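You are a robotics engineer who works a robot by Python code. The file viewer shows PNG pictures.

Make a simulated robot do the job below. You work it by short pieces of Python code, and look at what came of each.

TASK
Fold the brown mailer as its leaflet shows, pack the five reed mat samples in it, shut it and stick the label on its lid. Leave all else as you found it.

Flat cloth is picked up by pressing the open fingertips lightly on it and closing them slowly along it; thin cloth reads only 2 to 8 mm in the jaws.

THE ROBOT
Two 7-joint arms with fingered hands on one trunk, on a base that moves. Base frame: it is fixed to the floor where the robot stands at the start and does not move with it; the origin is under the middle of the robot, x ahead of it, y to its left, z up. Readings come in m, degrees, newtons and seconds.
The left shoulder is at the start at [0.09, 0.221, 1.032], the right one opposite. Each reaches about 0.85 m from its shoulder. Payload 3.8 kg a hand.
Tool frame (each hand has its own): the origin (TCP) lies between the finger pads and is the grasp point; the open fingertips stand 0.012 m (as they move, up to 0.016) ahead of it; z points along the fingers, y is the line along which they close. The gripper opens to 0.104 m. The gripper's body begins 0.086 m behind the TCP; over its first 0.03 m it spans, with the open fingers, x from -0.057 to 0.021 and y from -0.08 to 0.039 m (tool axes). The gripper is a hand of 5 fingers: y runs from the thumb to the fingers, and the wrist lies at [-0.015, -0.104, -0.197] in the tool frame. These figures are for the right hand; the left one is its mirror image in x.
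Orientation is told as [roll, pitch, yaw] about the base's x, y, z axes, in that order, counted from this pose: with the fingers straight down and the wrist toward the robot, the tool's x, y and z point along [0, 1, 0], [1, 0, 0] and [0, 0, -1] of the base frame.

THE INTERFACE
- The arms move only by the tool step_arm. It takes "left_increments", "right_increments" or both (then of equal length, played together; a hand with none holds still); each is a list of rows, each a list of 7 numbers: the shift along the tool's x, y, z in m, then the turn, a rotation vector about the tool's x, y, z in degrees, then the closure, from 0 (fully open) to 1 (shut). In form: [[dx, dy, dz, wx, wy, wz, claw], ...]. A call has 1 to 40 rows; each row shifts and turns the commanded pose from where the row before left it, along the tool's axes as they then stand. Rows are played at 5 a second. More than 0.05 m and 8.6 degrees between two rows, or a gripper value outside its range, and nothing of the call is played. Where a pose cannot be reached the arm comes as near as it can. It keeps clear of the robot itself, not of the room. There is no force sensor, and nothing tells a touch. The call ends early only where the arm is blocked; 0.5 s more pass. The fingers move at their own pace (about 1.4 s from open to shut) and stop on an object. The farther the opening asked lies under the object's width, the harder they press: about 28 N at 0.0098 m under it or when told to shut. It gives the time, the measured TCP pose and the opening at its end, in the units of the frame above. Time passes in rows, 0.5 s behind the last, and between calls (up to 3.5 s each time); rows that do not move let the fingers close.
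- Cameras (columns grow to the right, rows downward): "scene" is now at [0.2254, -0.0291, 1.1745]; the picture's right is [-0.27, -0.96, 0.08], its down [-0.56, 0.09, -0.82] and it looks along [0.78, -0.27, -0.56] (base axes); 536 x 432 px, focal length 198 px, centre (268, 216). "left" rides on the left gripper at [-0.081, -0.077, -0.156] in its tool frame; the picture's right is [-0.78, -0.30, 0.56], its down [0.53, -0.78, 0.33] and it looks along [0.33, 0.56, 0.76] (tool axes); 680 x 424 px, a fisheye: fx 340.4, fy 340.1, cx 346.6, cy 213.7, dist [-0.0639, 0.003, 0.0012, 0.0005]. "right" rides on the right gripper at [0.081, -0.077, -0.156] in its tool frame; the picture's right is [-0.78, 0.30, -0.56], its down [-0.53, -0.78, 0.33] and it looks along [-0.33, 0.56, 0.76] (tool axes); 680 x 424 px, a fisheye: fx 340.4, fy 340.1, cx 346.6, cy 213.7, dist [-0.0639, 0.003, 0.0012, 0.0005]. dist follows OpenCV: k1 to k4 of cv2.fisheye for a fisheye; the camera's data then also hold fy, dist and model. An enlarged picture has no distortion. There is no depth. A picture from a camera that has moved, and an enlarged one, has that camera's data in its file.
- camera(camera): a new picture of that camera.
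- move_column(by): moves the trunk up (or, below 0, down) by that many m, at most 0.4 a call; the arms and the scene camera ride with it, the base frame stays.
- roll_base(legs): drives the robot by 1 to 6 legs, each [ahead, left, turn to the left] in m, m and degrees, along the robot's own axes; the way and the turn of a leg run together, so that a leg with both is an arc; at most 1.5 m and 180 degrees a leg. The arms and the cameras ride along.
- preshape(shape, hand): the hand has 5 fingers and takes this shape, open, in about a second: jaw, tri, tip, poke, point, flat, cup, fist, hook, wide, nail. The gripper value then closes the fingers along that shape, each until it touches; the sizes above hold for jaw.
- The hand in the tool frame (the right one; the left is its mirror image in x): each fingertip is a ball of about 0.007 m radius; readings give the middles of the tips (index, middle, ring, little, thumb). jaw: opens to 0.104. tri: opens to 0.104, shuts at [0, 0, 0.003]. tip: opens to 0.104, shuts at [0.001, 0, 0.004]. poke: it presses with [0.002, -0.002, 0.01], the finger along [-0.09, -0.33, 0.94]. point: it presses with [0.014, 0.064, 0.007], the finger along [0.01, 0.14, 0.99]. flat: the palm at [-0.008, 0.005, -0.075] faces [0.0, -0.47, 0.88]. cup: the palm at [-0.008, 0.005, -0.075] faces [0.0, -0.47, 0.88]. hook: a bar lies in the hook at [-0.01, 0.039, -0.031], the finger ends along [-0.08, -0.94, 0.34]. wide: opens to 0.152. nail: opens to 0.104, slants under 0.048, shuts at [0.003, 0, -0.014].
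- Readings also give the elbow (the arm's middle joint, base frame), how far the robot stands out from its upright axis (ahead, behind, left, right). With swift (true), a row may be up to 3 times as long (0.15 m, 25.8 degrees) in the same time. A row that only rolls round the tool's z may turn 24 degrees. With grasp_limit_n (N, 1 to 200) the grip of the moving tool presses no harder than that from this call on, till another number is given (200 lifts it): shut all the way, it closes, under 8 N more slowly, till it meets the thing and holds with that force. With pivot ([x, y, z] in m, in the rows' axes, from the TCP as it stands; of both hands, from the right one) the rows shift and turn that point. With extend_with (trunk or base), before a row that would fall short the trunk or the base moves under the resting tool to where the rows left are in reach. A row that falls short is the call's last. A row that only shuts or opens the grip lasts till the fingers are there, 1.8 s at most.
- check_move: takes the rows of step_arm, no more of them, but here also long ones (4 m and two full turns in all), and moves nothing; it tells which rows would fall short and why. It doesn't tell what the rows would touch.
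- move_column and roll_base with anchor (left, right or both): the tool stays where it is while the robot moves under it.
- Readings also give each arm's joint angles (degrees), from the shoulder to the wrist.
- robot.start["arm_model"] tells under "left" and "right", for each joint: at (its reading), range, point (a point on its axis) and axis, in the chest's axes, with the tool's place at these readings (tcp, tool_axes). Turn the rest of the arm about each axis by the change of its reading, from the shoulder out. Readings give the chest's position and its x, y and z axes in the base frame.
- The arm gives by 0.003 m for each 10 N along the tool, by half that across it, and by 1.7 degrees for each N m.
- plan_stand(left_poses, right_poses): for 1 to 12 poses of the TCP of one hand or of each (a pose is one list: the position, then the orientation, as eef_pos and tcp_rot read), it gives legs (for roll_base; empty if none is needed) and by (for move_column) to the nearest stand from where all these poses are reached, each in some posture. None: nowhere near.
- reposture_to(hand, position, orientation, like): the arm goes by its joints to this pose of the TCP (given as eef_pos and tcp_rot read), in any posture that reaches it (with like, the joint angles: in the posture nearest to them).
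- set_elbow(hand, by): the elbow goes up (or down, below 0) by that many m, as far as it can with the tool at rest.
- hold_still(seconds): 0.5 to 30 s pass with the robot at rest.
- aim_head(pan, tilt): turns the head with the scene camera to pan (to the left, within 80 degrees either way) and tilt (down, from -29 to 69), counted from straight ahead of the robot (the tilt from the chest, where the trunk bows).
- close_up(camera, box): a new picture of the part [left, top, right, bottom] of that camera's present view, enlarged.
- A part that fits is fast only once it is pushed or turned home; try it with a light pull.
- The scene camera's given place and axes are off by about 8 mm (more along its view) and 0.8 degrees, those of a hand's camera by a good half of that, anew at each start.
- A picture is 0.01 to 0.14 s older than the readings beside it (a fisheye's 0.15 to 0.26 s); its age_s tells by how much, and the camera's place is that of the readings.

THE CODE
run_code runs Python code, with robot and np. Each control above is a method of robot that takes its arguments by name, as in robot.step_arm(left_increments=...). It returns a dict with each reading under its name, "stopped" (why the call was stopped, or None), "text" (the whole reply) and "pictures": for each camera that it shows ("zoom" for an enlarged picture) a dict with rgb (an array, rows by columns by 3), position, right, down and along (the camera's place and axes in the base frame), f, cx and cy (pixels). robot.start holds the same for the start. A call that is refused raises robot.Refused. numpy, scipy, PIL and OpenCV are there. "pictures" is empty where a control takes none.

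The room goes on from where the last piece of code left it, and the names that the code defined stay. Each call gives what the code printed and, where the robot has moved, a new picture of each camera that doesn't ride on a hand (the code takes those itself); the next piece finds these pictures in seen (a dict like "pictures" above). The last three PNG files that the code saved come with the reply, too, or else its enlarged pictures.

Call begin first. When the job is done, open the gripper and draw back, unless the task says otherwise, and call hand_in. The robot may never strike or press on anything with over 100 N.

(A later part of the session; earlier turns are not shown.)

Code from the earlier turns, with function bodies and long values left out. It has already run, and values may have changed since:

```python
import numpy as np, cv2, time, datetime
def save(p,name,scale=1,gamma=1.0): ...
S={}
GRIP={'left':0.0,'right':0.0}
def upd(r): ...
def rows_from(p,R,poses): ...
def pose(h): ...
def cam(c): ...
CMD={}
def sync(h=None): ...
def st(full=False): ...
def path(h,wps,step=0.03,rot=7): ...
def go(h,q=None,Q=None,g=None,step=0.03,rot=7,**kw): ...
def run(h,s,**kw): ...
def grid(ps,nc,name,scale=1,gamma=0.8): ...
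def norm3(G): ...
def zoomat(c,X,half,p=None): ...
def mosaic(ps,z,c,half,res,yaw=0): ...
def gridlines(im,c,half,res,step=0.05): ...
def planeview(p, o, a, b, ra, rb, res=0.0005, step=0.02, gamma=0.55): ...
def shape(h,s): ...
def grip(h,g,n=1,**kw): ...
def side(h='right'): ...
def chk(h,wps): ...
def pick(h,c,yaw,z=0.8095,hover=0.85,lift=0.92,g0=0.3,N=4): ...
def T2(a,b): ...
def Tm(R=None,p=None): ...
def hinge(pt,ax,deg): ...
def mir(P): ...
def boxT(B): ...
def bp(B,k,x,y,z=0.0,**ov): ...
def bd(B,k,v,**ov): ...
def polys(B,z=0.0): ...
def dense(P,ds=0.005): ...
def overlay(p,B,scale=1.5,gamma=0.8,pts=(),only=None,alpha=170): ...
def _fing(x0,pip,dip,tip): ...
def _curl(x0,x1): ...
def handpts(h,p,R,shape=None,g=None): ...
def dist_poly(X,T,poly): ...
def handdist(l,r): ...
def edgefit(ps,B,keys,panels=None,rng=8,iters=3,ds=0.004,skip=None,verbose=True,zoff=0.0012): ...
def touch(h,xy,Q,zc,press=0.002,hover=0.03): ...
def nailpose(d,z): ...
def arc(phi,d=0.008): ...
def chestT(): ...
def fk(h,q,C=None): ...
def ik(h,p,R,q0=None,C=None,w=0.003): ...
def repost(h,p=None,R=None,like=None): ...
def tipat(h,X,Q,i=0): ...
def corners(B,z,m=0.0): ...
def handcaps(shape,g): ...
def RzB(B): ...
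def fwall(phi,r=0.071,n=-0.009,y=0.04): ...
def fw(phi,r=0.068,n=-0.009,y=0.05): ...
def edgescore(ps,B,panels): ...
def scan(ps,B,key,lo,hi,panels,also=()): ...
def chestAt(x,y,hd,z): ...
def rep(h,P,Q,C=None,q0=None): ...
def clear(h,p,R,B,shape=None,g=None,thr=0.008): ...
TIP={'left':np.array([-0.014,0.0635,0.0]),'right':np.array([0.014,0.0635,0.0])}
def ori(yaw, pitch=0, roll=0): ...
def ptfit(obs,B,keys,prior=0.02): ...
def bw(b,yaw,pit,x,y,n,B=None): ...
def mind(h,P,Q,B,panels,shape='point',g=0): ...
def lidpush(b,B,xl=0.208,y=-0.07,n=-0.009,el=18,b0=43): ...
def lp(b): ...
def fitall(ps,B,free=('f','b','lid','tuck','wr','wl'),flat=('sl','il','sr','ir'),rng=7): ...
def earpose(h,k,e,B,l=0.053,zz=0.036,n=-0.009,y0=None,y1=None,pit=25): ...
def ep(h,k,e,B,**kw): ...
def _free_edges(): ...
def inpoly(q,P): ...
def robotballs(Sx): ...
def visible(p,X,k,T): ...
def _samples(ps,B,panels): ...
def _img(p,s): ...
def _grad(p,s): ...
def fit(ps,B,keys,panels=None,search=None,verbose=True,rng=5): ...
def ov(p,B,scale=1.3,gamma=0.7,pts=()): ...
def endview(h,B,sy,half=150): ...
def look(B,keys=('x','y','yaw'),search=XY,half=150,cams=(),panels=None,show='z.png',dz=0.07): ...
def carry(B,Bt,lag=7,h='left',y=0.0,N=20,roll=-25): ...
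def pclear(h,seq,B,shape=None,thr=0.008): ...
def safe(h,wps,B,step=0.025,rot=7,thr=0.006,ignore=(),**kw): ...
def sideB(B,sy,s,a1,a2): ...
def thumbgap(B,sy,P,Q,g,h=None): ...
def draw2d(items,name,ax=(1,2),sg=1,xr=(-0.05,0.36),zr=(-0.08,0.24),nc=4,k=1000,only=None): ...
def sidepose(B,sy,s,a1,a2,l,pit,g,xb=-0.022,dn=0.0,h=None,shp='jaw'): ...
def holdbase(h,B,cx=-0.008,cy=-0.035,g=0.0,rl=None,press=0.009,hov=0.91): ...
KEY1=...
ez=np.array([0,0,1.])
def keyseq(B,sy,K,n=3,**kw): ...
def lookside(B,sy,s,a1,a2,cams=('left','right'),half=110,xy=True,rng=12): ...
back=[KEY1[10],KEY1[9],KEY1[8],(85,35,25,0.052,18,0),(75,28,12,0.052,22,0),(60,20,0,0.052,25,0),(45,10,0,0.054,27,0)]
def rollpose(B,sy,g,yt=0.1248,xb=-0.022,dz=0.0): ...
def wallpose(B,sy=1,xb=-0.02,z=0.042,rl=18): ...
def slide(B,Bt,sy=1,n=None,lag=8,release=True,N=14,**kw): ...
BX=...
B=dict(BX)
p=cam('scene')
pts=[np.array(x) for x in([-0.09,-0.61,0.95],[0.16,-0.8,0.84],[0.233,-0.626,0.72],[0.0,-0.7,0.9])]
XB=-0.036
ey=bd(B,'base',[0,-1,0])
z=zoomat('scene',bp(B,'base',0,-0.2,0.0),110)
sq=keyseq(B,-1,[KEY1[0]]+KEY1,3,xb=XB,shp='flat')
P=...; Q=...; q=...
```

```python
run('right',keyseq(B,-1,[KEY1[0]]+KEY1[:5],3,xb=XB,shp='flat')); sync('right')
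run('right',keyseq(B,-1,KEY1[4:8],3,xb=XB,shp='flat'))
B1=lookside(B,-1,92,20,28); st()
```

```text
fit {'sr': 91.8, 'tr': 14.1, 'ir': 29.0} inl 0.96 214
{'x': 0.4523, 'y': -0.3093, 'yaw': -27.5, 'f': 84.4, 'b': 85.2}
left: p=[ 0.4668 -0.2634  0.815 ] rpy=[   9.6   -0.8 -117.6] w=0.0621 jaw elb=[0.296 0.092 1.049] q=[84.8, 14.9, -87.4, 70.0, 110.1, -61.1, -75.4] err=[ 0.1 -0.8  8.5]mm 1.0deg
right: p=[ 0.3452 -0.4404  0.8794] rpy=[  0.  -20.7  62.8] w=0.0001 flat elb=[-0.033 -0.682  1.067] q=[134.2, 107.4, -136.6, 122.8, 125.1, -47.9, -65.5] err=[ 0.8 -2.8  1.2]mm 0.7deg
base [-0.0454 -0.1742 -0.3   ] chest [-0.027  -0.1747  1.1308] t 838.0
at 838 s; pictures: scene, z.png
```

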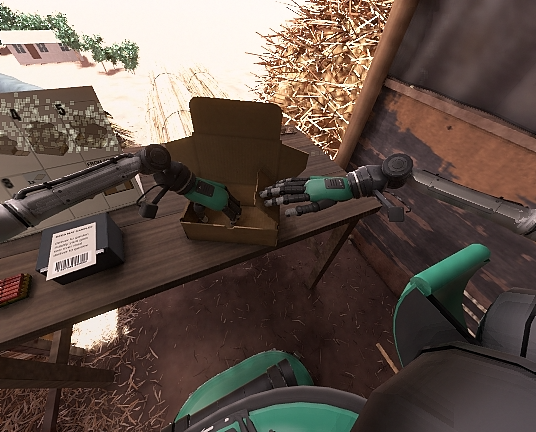

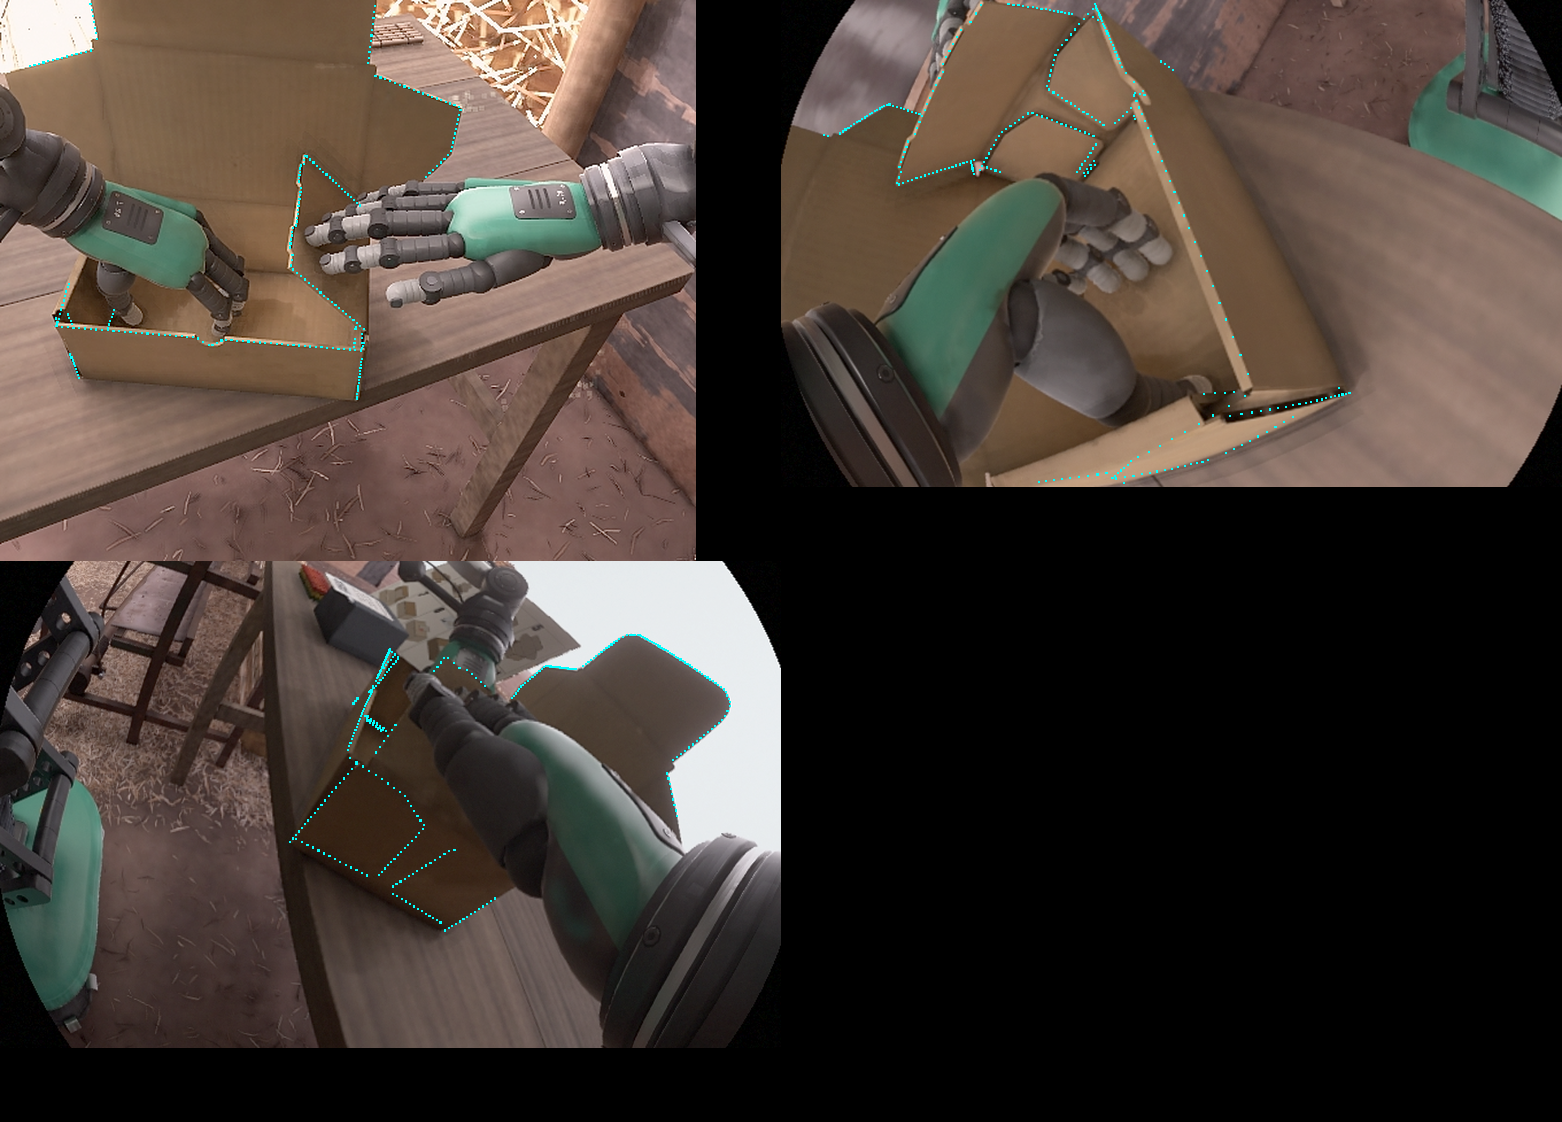

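```python
sync('right'); B={**B,**{k:B1[k] for k in('x','y','yaw','f','b')}}
sq=keyseq(B,-1,KEY1[7:11],3,xb=XB,shp='flat'); c=pclear('right',sq,sideB(B,-1,90,90,90),thr=0.012); print(c)
assert 'f' not in c or c['f'][0]>3
print(round(handdist((*pose('left'),'jaw',0.4),(*sq[-1][:2],'flat',0)),3))
run('right',sq)
B1=lookside(B,-1,91,60,45)
run('right',keyseq(B,-1,back[:-1],3,xb=XB,shp='flat'))
B1=lookside(B,-1,62,40,8,rng=18); st()
```

```text
{'tr': (10, (-55, 66, -28), 6), 'ir': (10, (-55, 66, -28), 6), 'f': (12, (43, 56, -46), 8)}
0.045
fit {'sr': 92.1, 'tr': 57.5, 'ir': 44.4} inl 0.96 154
{'x': 0.4509, 'y': -0.3087, 'yaw': -27.5, 'f': 85.2, 'b': 85.1}
fit {'sr': 64.6, 'tr': 55.3, 'ir': 3.0} inl 0.99 208
{'x': 0.4512, 'y': -0.309, 'yaw': -27.6, 'f': 85.0, 'b': 84.9}
left: p=[ 0.4664 -0.2647  0.8149] rpy=[   9.5   -0.6 -117.8] w=0.0579 jaw elb=[0.293 0.092 1.052] q=[84.8, 14.8, -87.5, 70.2, 110.0, -61.1, -75.3] err=[-0.3 -2.1  8.4]mm 0.9deg
right: p=[ 0.2988 -0.524   0.876 ] rpy=[ -0.4 -24.5  62.6] w=0.0001 flat elb=[-0.095 -0.663  1.062] q=[122.0, 119.2, -123.8, 115.8, 135.7, -61.4, -83.3] err=[-0.6  1.1  1. ]mm 0.6deg
base [-0.0454 -0.1743 -0.3   ] chest [-0.0271 -0.1751  1.1311] t 843.8
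at 844 s; pictures: scene, z.png
```

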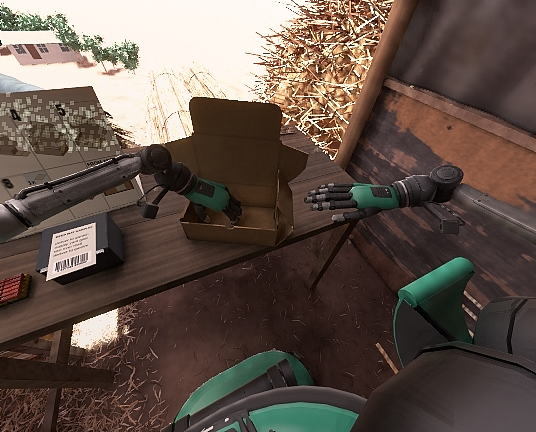

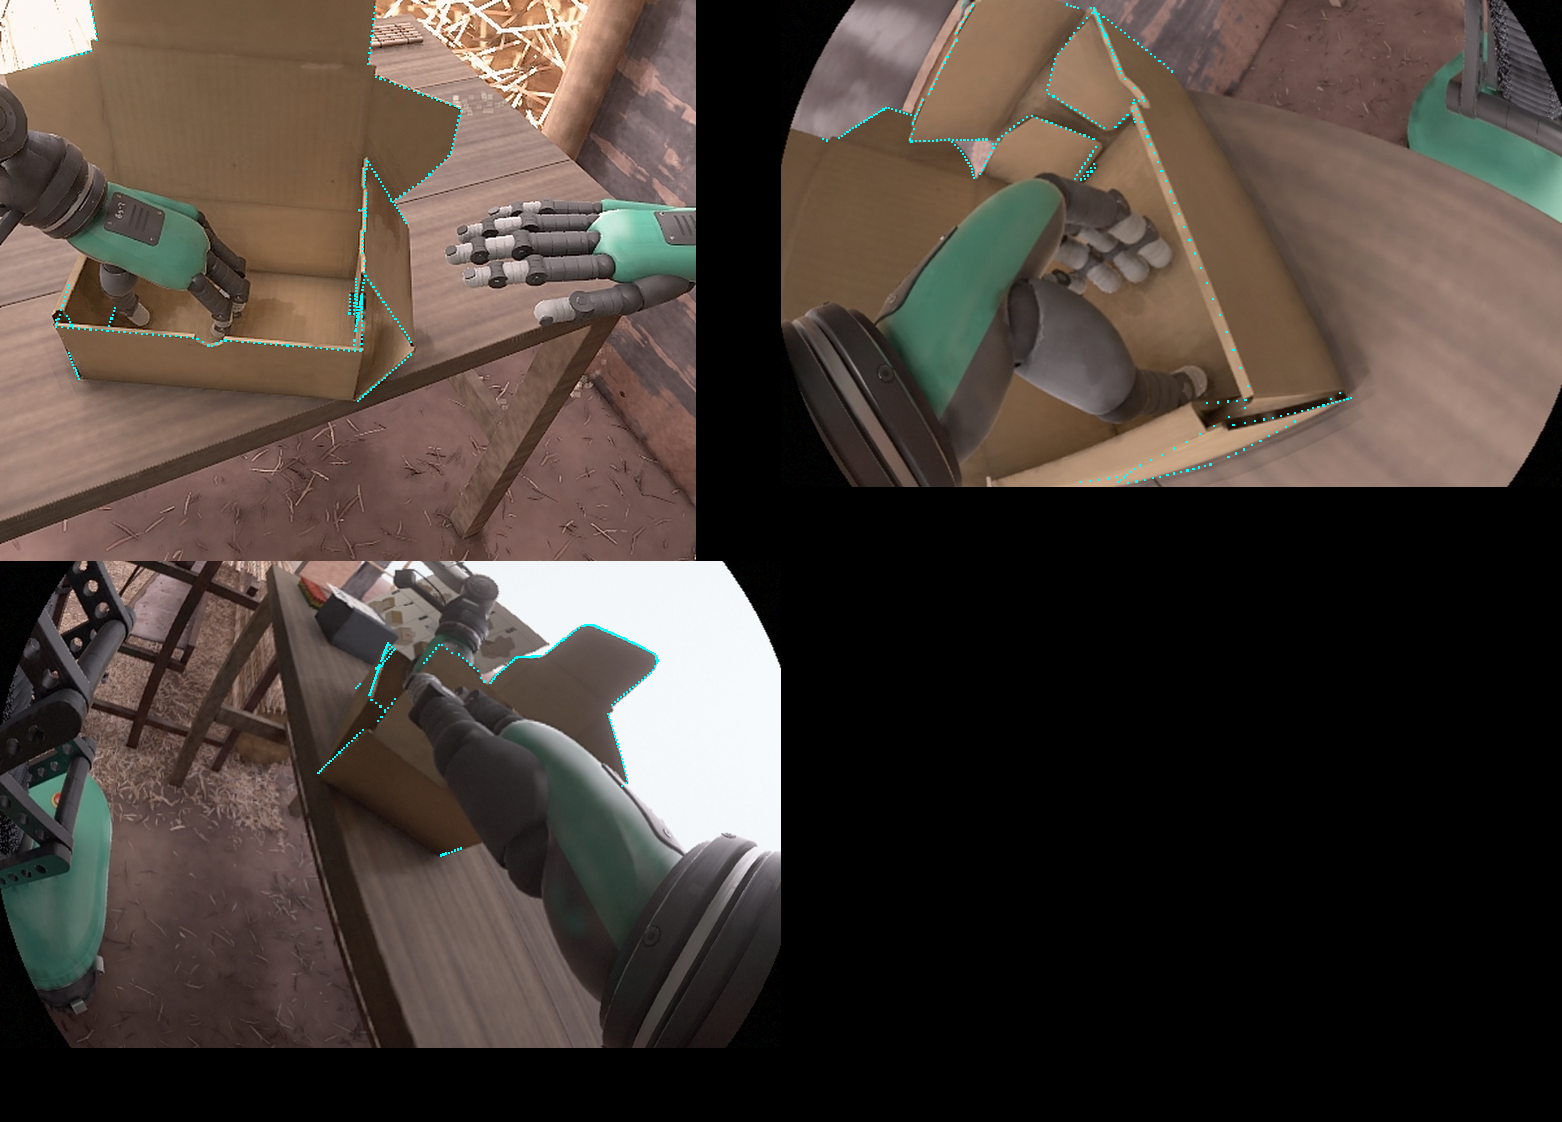

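```python
B={**B,**{k:B1[k] for k in('x','y','yaw','f','b')}}
shape('right','jaw'); sync('right')
K2=[(65,52,6,0.052,33,0.4),(78,54,14,0.052,33,0.4),(90,56,22,0.052,32,0.4),(90,66,32,0.052,27,0.4)]
P,Q,g,_=sidepose(B,-1,*K2[0],dn=0.02)
safe('right',[(P,Q,g)],B1,thr=0.005); sync('right')
allsq=path('right',[sidepose(B,-1,*K2[0])[:3]],0.007)+keyseq(B,-1,K2,4)
print(robot.check_move(right_increments=rows_from(*CMD['right'],allsq+[rollpose(B,-1,g) for g in np.arange(0.4,0.95,0.05)]))['text'].split('\n')[0])
run('right',allsq)
B1=lookside(B,-1,91,64,32); print(thumbgap(B1,-1,*pose('right'),0.4))
assert abs(B1['sr']-91)<4 and abs(B1['tr']+B1['ir']-95)<10
B={**B,**{k:B1[k] for k in('x','y','yaw')}}
sync('right'); sq=[rollpose(B,-1,0.4)]*2
for g in np.arange(0.435,0.73,0.035): sq+= [rollpose(B,-1,g)]*2
run('right',sq,grasp_limit_n=20)
B1=lookside(B,-1,91,88,68); st(); print(thumbgap(B1,-1,*pose('right'),GRIP['right']),np.round(np.array(S['right_fingertips'])*1000))
zl=zoomat('left',bp(B,'base',-0.01,-0.1,0.02),70); zr=zoomat('right',bp(B,'base',-0.066,-0.113,0.06),70)
grid([zl,zr],2,'z2.png',1.1,0.55)
```

```text
clear {}
every row is in reach
fit {'sr': 91.7, 'tr': 71.8, 'ir': 22.0} inl 0.99 185
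{'x': 0.4511, 'y': -0.3091, 'yaw': -27.6, 'f': 85.7, 'b': 85.0}
(np.float64(0.002071956539733537), np.float64(0.052404931724836956))
fit {'sr': 92.4, 'tr': 91.0, 'ir': 57.2} inl 0.97 98
{'x': 0.4516, 'y': -0.309, 'yaw': -27.4, 'f': 85.7, 'b': 85.1}
left: p=[ 0.4673 -0.265   0.8151] rpy=[   9.4   -0.6 -117.8] w=0.0617 jaw elb=[0.295 0.093 1.05 ] q=[85.4, 15.2, -87.2, 71.0, 109.9, -61.3, -74.7] err=[ 0.6 -2.3  8.6]mm 0.8deg
right: p=[ 0.3835 -0.3905  0.8428] rpy=[-0.1 -1.9 62.1] w=0.0298 jaw elb=[ 0.088 -0.679  1.132] q=[122.5, 79.4, -129.3, 121.3, 105.8, -38.3, -33.6] err=[-0.6 -0.6  1.3]mm 0.5deg
base [-0.0454 -0.1743 -0.3   ] chest [-0.0269 -0.1742  1.1261] t 854.2
(np.float64(5.309968454232823e-05), np.float64(0.0375621276649667)) [[  6.  18.   2.]
 [-11.  20.   3.]
 [-27.  25.   0.]
 [-42.  20. -12.]
 [  0. -19.   2.]]
at 855 s; pictures: scene, z.png, z2.png
```

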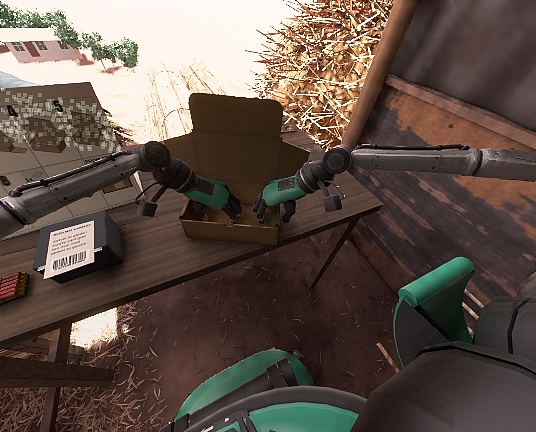

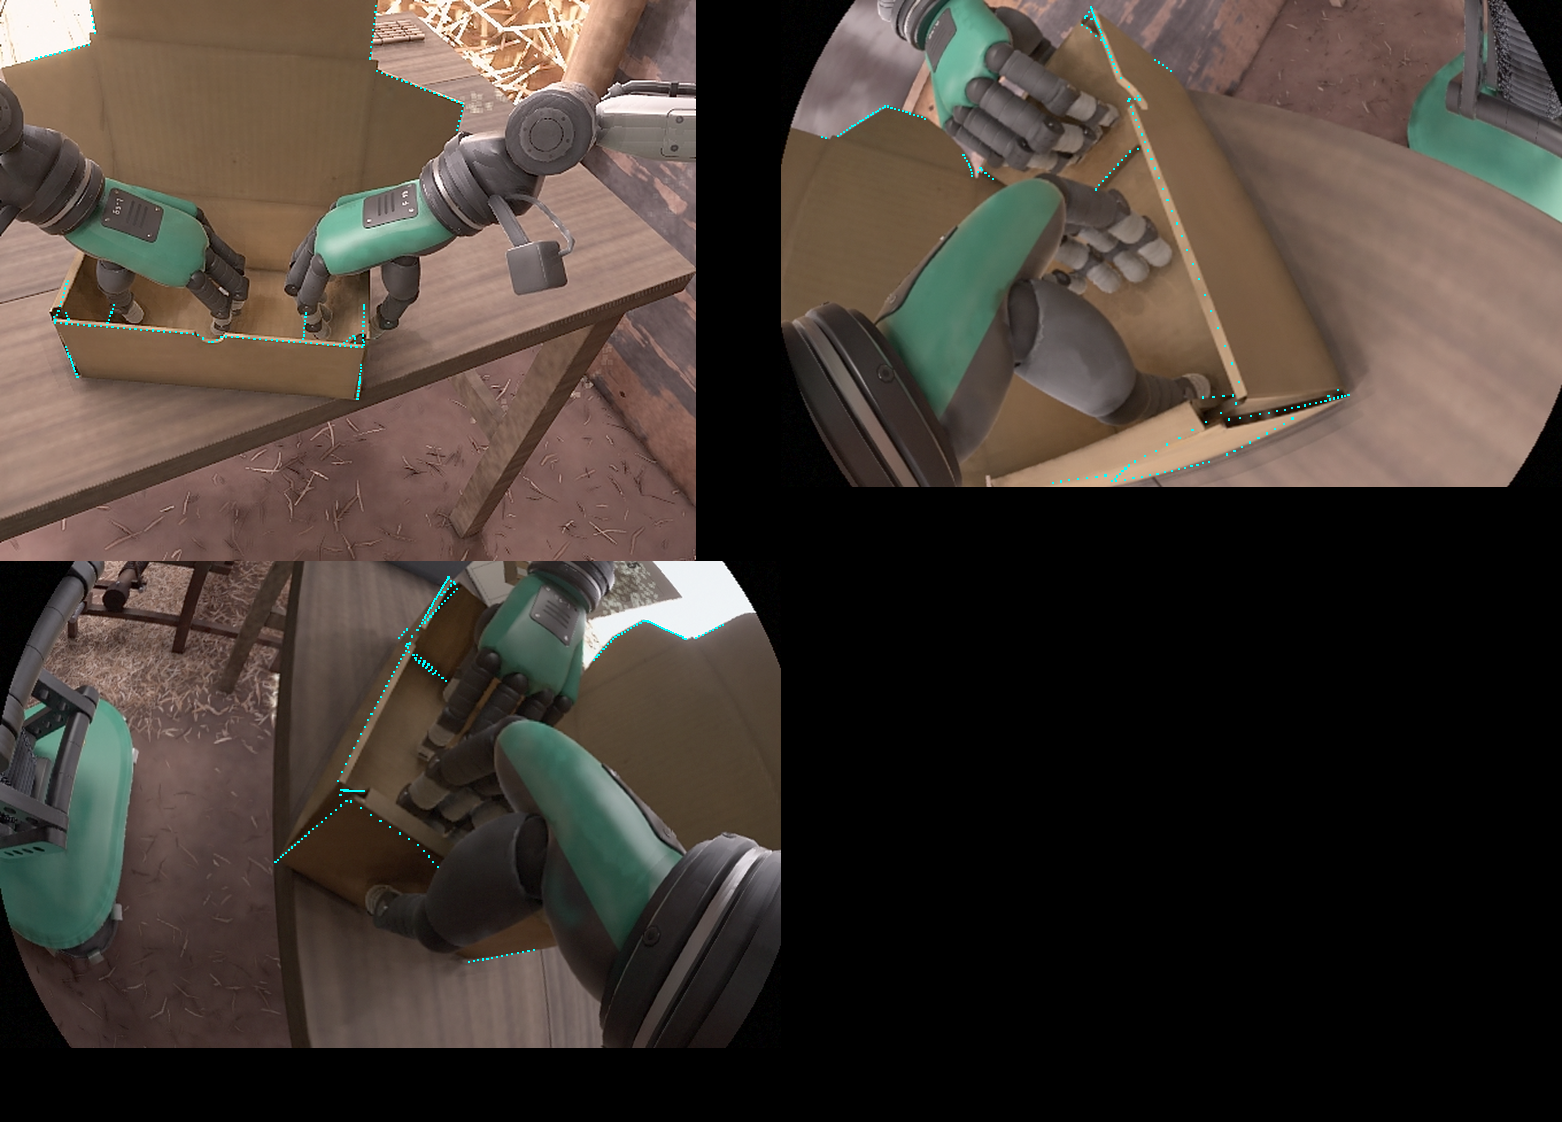

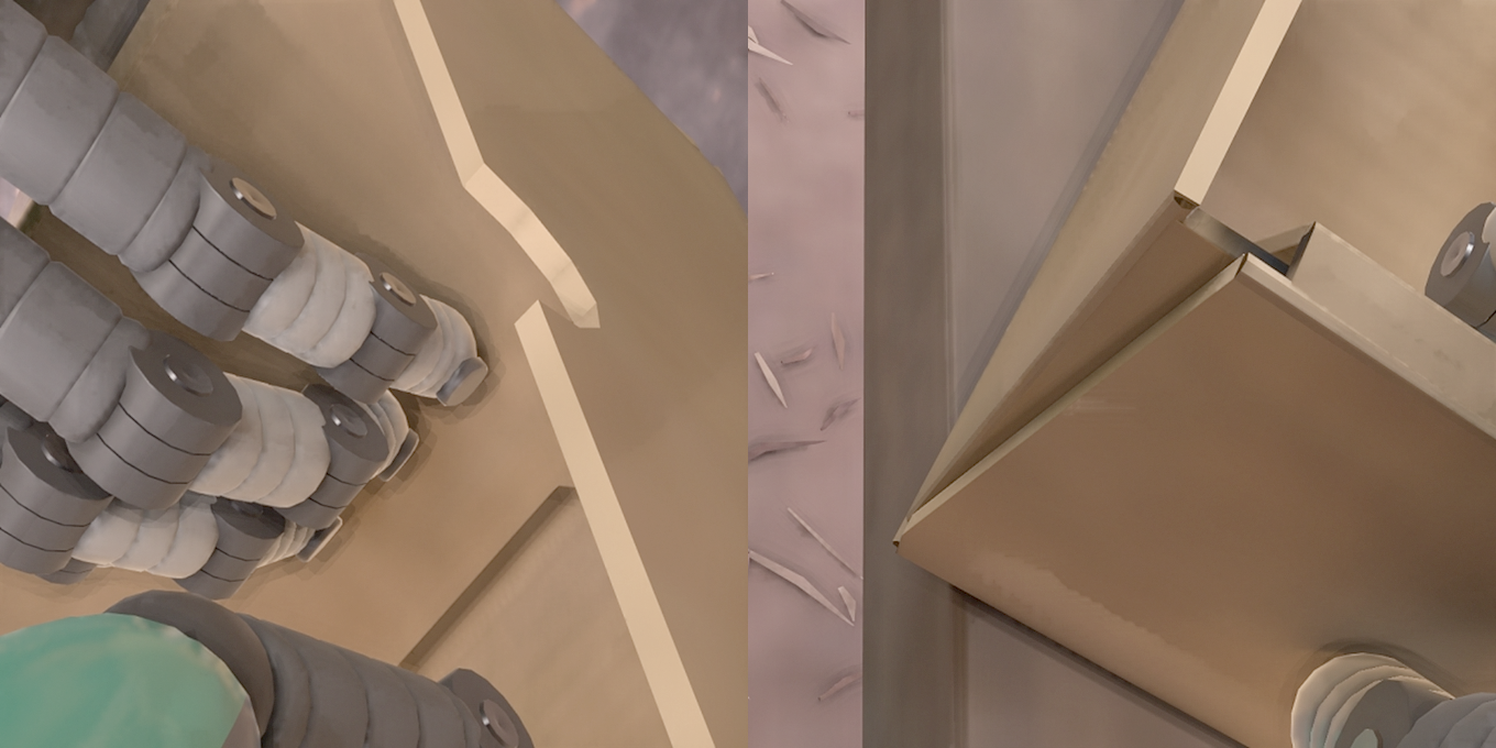

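```python
sq=[]
for g in (0.755,0.79,0.825,0.86,0.895,0.93,1.0): sq+= [rollpose(B,-1,g)]*2
run('right',sq,grasp_limit_n=20); upd(robot.hold_still(seconds=0.7))
print(S['right_grip_width'],np.round(np.array(S['right_fingertips'])*1000).tolist())
za=zoomat('left',bp(B,'base',0.0,-0.11,0.02),70); sa=zoomat('scene',bp(B,'base',0,-0.1,0.04),45)
run('right',[rollpose(B,-1,g) for g in (0.86,0.86,0.82,0.82,0.78,0.78,0.74,0.74)]); upd(robot.hold_still(seconds=0.5))
zb=zoomat('left',bp(B,'base',0.0,-0.11,0.02),70); sb=zoomat('scene',bp(B,'base',0,-0.1,0.04),45)
grid([za,zb,sa,sb],2,'z2.png',1.1,0.55); st()
```

```text
0.0193 [[6.0, 16.0, 3.0], [-11.0, 16.0, 3.0], [-27.0, 18.0, -1.0], [-42.0, 15.0, -12.0], [-0.0, -13.0, 2.0]]
left: p=[ 0.4673 -0.2651  0.8151] rpy=[   9.5   -0.6 -117.8] w=0.0617 jaw elb=[0.295 0.095 1.044] q=[85.9, 15.5, -87.1, 71.6, 109.8, -61.4, -74.2] err=[ 0.5 -2.4  8.6]mm 0.9deg
right: p=[ 0.3844 -0.3919  0.8399] rpy=[ 0.1 -1.4 62.5] w=0.0269 jaw elb=[ 0.091 -0.677  1.13 ] q=[121.9, 79.6, -128.0, 121.3, 105.7, -39.6, -33.6] err=[ 0.9 -0.8 -0.7]mm 0.4deg
base [-0.0454 -0.1743 -0.3   ] chest [-0.0242 -0.1737  1.1238] t 860.9
at 861 s; pictures: scene, z2.png
```

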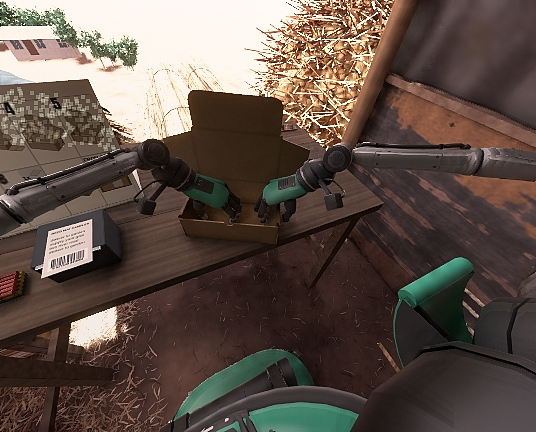

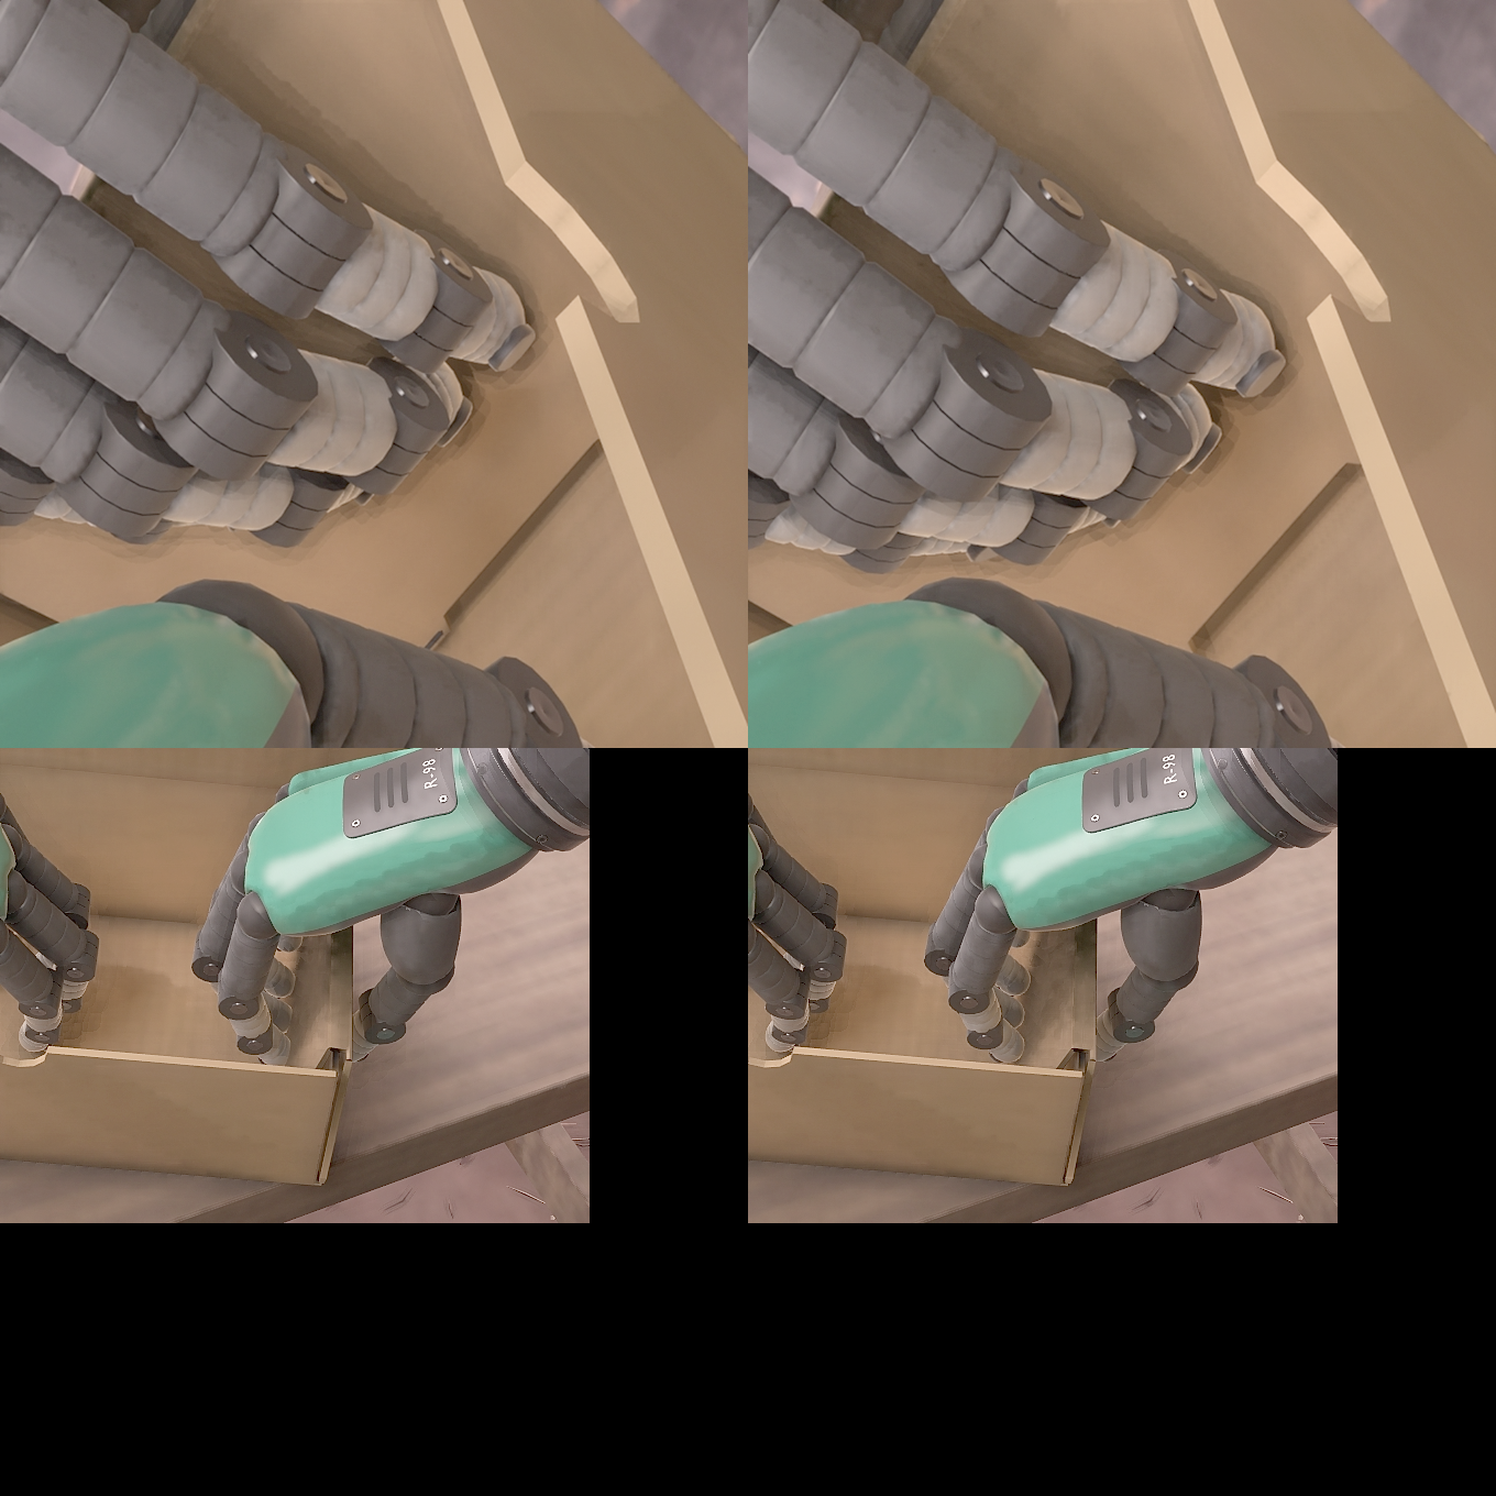

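```python
sync('right')
run('right',[rollpose(B,-1,0.66,dz=-0.002),rollpose(B,-1,0.66,dz=-0.005),rollpose(B,-1,0.66,dz=-0.008),rollpose(B,-1,0.66,dz=-0.008)])
sq=[]
for g,dz in zip((0.71,0.755,0.79,0.825,0.86,0.895,0.93,1.0),(-0.009,-0.009,-0.008,-0.0065,-0.005,-0.004,-0.004,-0.004)): sq+= [rollpose(B,-1,g,dz=dz)]*2
run('right',sq,grasp_limit_n=30); upd(robot.hold_still(seconds=1.0))
print(S['right_grip_width'],np.round(np.array(S['right_fingertips'])*1000).tolist())
za=zoomat('left',bp(B,'base',0.0,-0.11,0.02),70); sa=zoomat('scene',bp(B,'base',0,-0.1,0.04),45)
grid([za,sa],2,'z2.png',1.1,0.55); st()
```

```text
0.0113 [[5.0, 10.0, 1.0], [-10.0, 10.0, 2.0], [-28.0, 11.0, -1.0], [-43.0, 11.0, -12.0], [0.0, -8.0, 1.0]]
left: p=[ 0.4672 -0.2652  0.8151] rpy=[   9.5   -0.7 -117.8] w=0.0618 jaw elb=[0.295 0.095 1.044] q=[85.9, 15.5, -87.1, 71.6, 109.9, -61.4, -74.3] err=[ 0.5 -2.5  8.6]mm 0.9deg
right: p=[ 0.3785 -0.3977  0.8324] rpy=[-0.1 -0.1 62.5] w=0.0113 jaw elb=[ 0.087 -0.681  1.123] q=[120.8, 80.3, -127.8, 121.6, 103.7, -40.2, -33.1] err=[-0.9  1.3  0.9]mm 0.2deg
base [-0.0454 -0.1743 -0.3   ] chest [-0.0243 -0.1738  1.1238] t 867.0
at 867 s; pictures: scene, z2.png
```

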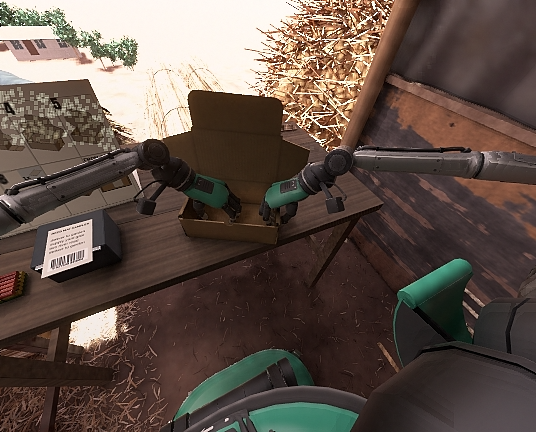

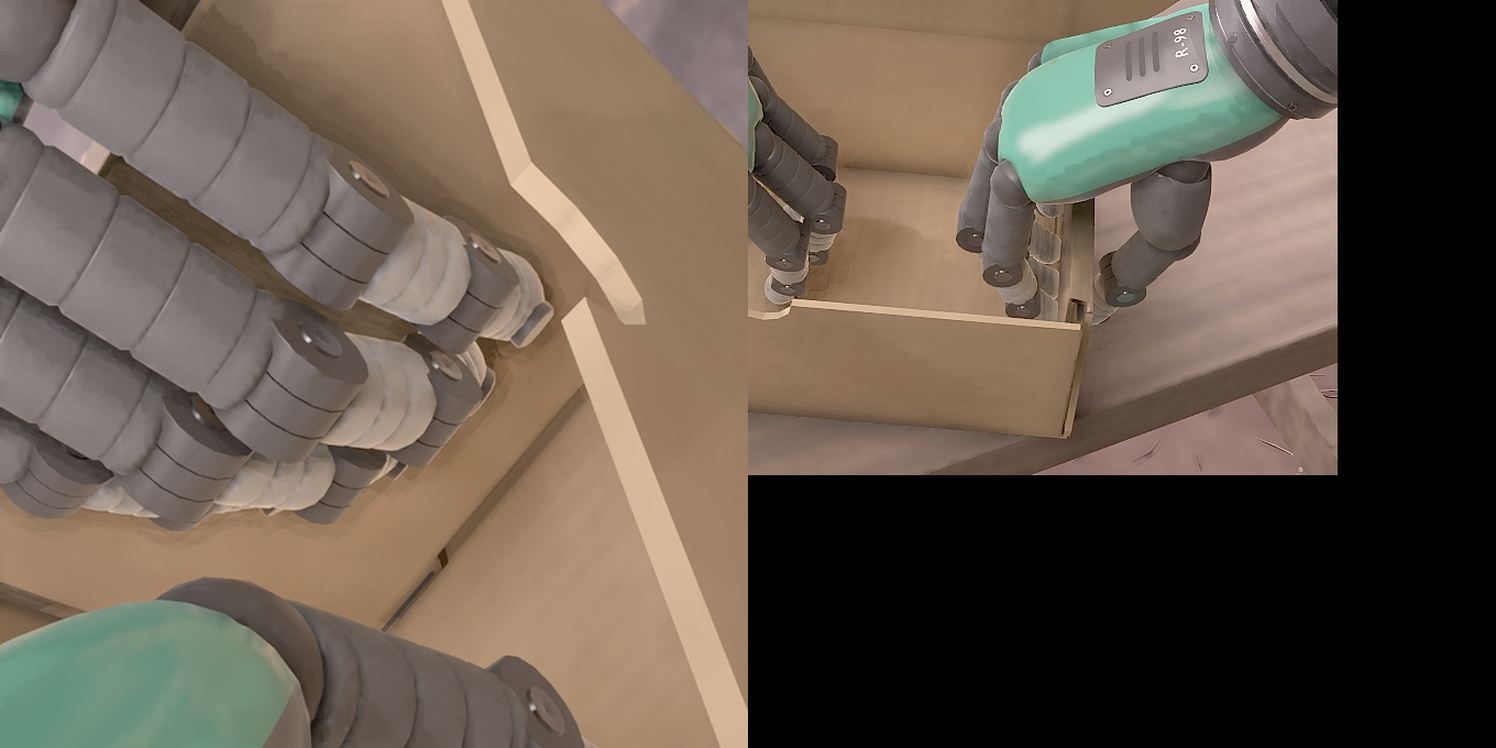

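```python
run('right',[rollpose(B,-1,g,dz=-0.004) for g in (0.86,0.86,0.82,0.82,0.78,0.78,0.74,0.74)]); upd(robot.hold_still(seconds=0.5))
zb=zoomat('left',bp(B,'base',0.0,-0.11,0.02),70); sb=zoomat('scene',bp(B,'base',0,-0.1,0.04),45)
grid([zb,sb],2,'z2.png',1.1,0.55); st()
```

```text
left: p=[ 0.4673 -0.265   0.8151] rpy=[   9.5   -0.7 -117.8] w=0.0613 jaw elb=[0.295 0.095 1.044] q=[85.9, 15.5, -87.1, 71.6, 109.8, -61.4, -74.2] err=[ 0.6 -2.3  8.6]mm 0.9deg
right: p=[ 0.3812 -0.3882  0.8363] rpy=[-0.3 -2.  62. ] w=0.0259 jaw elb=[ 0.087 -0.679  1.126] q=[120.4, 80.2, -127.2, 122.2, 104.0, -38.2, -32.5] err=[-2.2  2.8 -0.3]mm 0.6deg
base [-0.0454 -0.1743 -0.3   ] chest [-0.0242 -0.1734  1.1238] t 869.6
at 870 s; pictures: scene, z2.png
```

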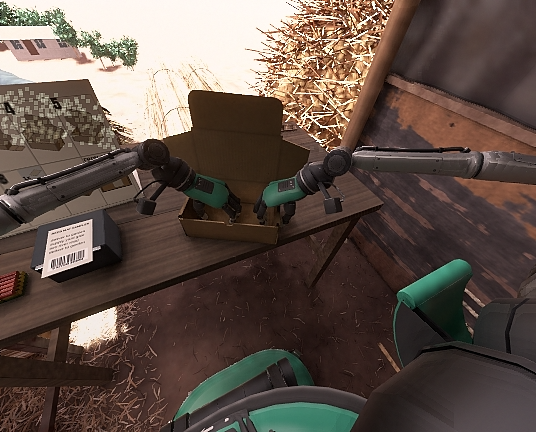

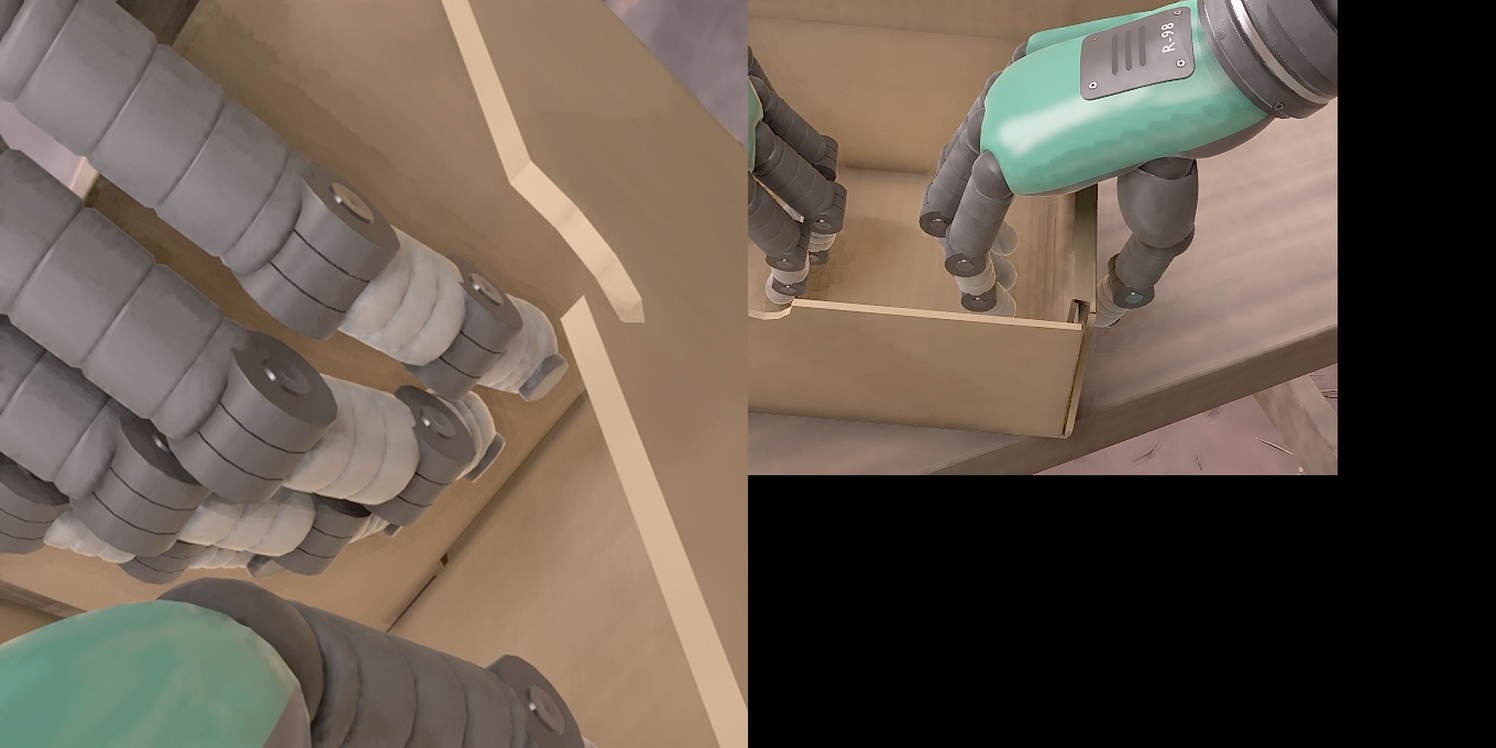

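```python
Q=ori(B['yaw']+90,0); Pc=bp(B,'base',-0.022,-0.113,0.034)
go('right',Pc,Q,0.6,step=0.003); go('right',Pc+[0,0,0.085],Q,step=0.02); go('right',Pc+[0,0,0.085]+bd(B,'base',[-0.01,-0.13,0]),ori(B['yaw']+90,15))
shape('right','point'); sync('right')
B1=lookside(B,-1,91,90,90,rng=4)
BX={**B1,'sr':91,'tr':90,'ir':89}; B=dict(BX)
def wingpose(h,k,e,B,w=0.052,d=0.045,n=-0.009,y0=112,y1=70,pit=25,fl=16,b=None):
    sy=1 if k=='wl' else -1
    flex=fl*np.interp(e,[0,30,50,90],[0,0.85,0.62,0]); bb=np.interp(e,[0,8,90,120],[B['b'],91.5,91,87]) if b is None else b
    Bq={**B,k:max(e,0),'lid':flex,'b':bb}
    Q=ori(B['yaw']-sy*np.interp(e,[0,135],[y0,y1]),pit)
    return bp({**Bq,k:e},k,0.152+d,sy*(0.104+w),n)-Q@TIP[h],Q,Bq
q=S['right_joint angles']
for e in(-25,0,15,30,60,90,110,125,135):
    P,Q,Bq=wingpose('right','wr',e,B); print(e,clear('right',P,Q,Bq,'point',0,0.012),round(handdist((*pose('left'),'jaw',0.4),(P,Q,'point',0)),3),{k:v for k,v in clear('left',*pose('left'),Bq,'jaw',0.4,0.004).items() if k in('lid','wl','tuck','wr')}); q=rep('right',P,Q,None,q)
```

```text
fit {'sr': 92.1, 'tr': 100.8, 'ir': 78.0} inl 0.92 113
{'x': 0.4504, 'y': -0.3088, 'yaw': -27.6, 'f': 86.4, 'b': 84.7}
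-25 {} 0.167 {}
right [ 0.489 -0.549  0.899] [ 77  61 -67  52 141 -93 -96]  0.0 elb [ 0.17 -0.64  1.06] wr [ 0.49 -0.73  1.03]
0 {'wr': (0, (14, 64, 0))} 0.167 {}
right [ 0.466 -0.547  0.901] [ 64  64 -49  61 135 -93 -92]  0.0 elb [ 0.14 -0.65  1.05] wr [ 0.46 -0.73  1.04]
15 {'wr': (0, (14, 64, 0))} 0.159 {}
right [ 0.431 -0.533  0.901] [ 38  70 -24  79 134 -84 -85]  0.0 elb [ 0.09 -0.67  1.03] wr [ 0.41 -0.71  1.04]
30 {'wr': (0, (14, 64, 0))} 0.153 {}
right [ 0.412 -0.522  0.896] [ 16  70  -3  89 131 -78 -80]  0.0 elb [ 0.05 -0.67  1.02] wr [ 0.38 -0.7   1.03]
60 {'wr': (0, (14, 64, 0))} 0.136 {}
right [ 0.394 -0.499  0.896] [ -2  60  20 104 118 -73 -66]  0.0 elb [ 0.01 -0.65  0.98] wr [ 0.33 -0.67  1.03]
90 {'wr': (0, (14, 64, 0))} 0.114 {}
right [ 0.392 -0.472  0.901] [ -9  54  26 115 108 -66 -54]  0.0 elb [-0.01 -0.64  0.96] wr [ 0.31 -0.63  1.04]
110 {'wr': (0, (14, 64, 0))} 0.096 {}
right [ 0.399 -0.456  0.904] [-10  53  26 121 100 -60 -45]  0.0 elb [-0.02 -0.63  0.95] wr [ 0.3  -0.6   1.04]
125 {'wr': (0, (14, 64, 0))} 0.083 {}
right [ 0.408 -0.445  0.904] [-10  52  24 124  94 -56 -37]  0.0 elb [-0.02 -0.63  0.95] wr [ 0.29 -0.58  1.04]
135 {'wr': (0, (14, 64, 0))} 0.076 {}
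right [ 0.413 -0.438  0.904] [-10  52  23 126  89 -53 -32]  0.0 elb [-0.02 -0.63  0.95] wr [ 0.29 -0.57  1.04]
at 875 s; pictures: scene, z.png
```

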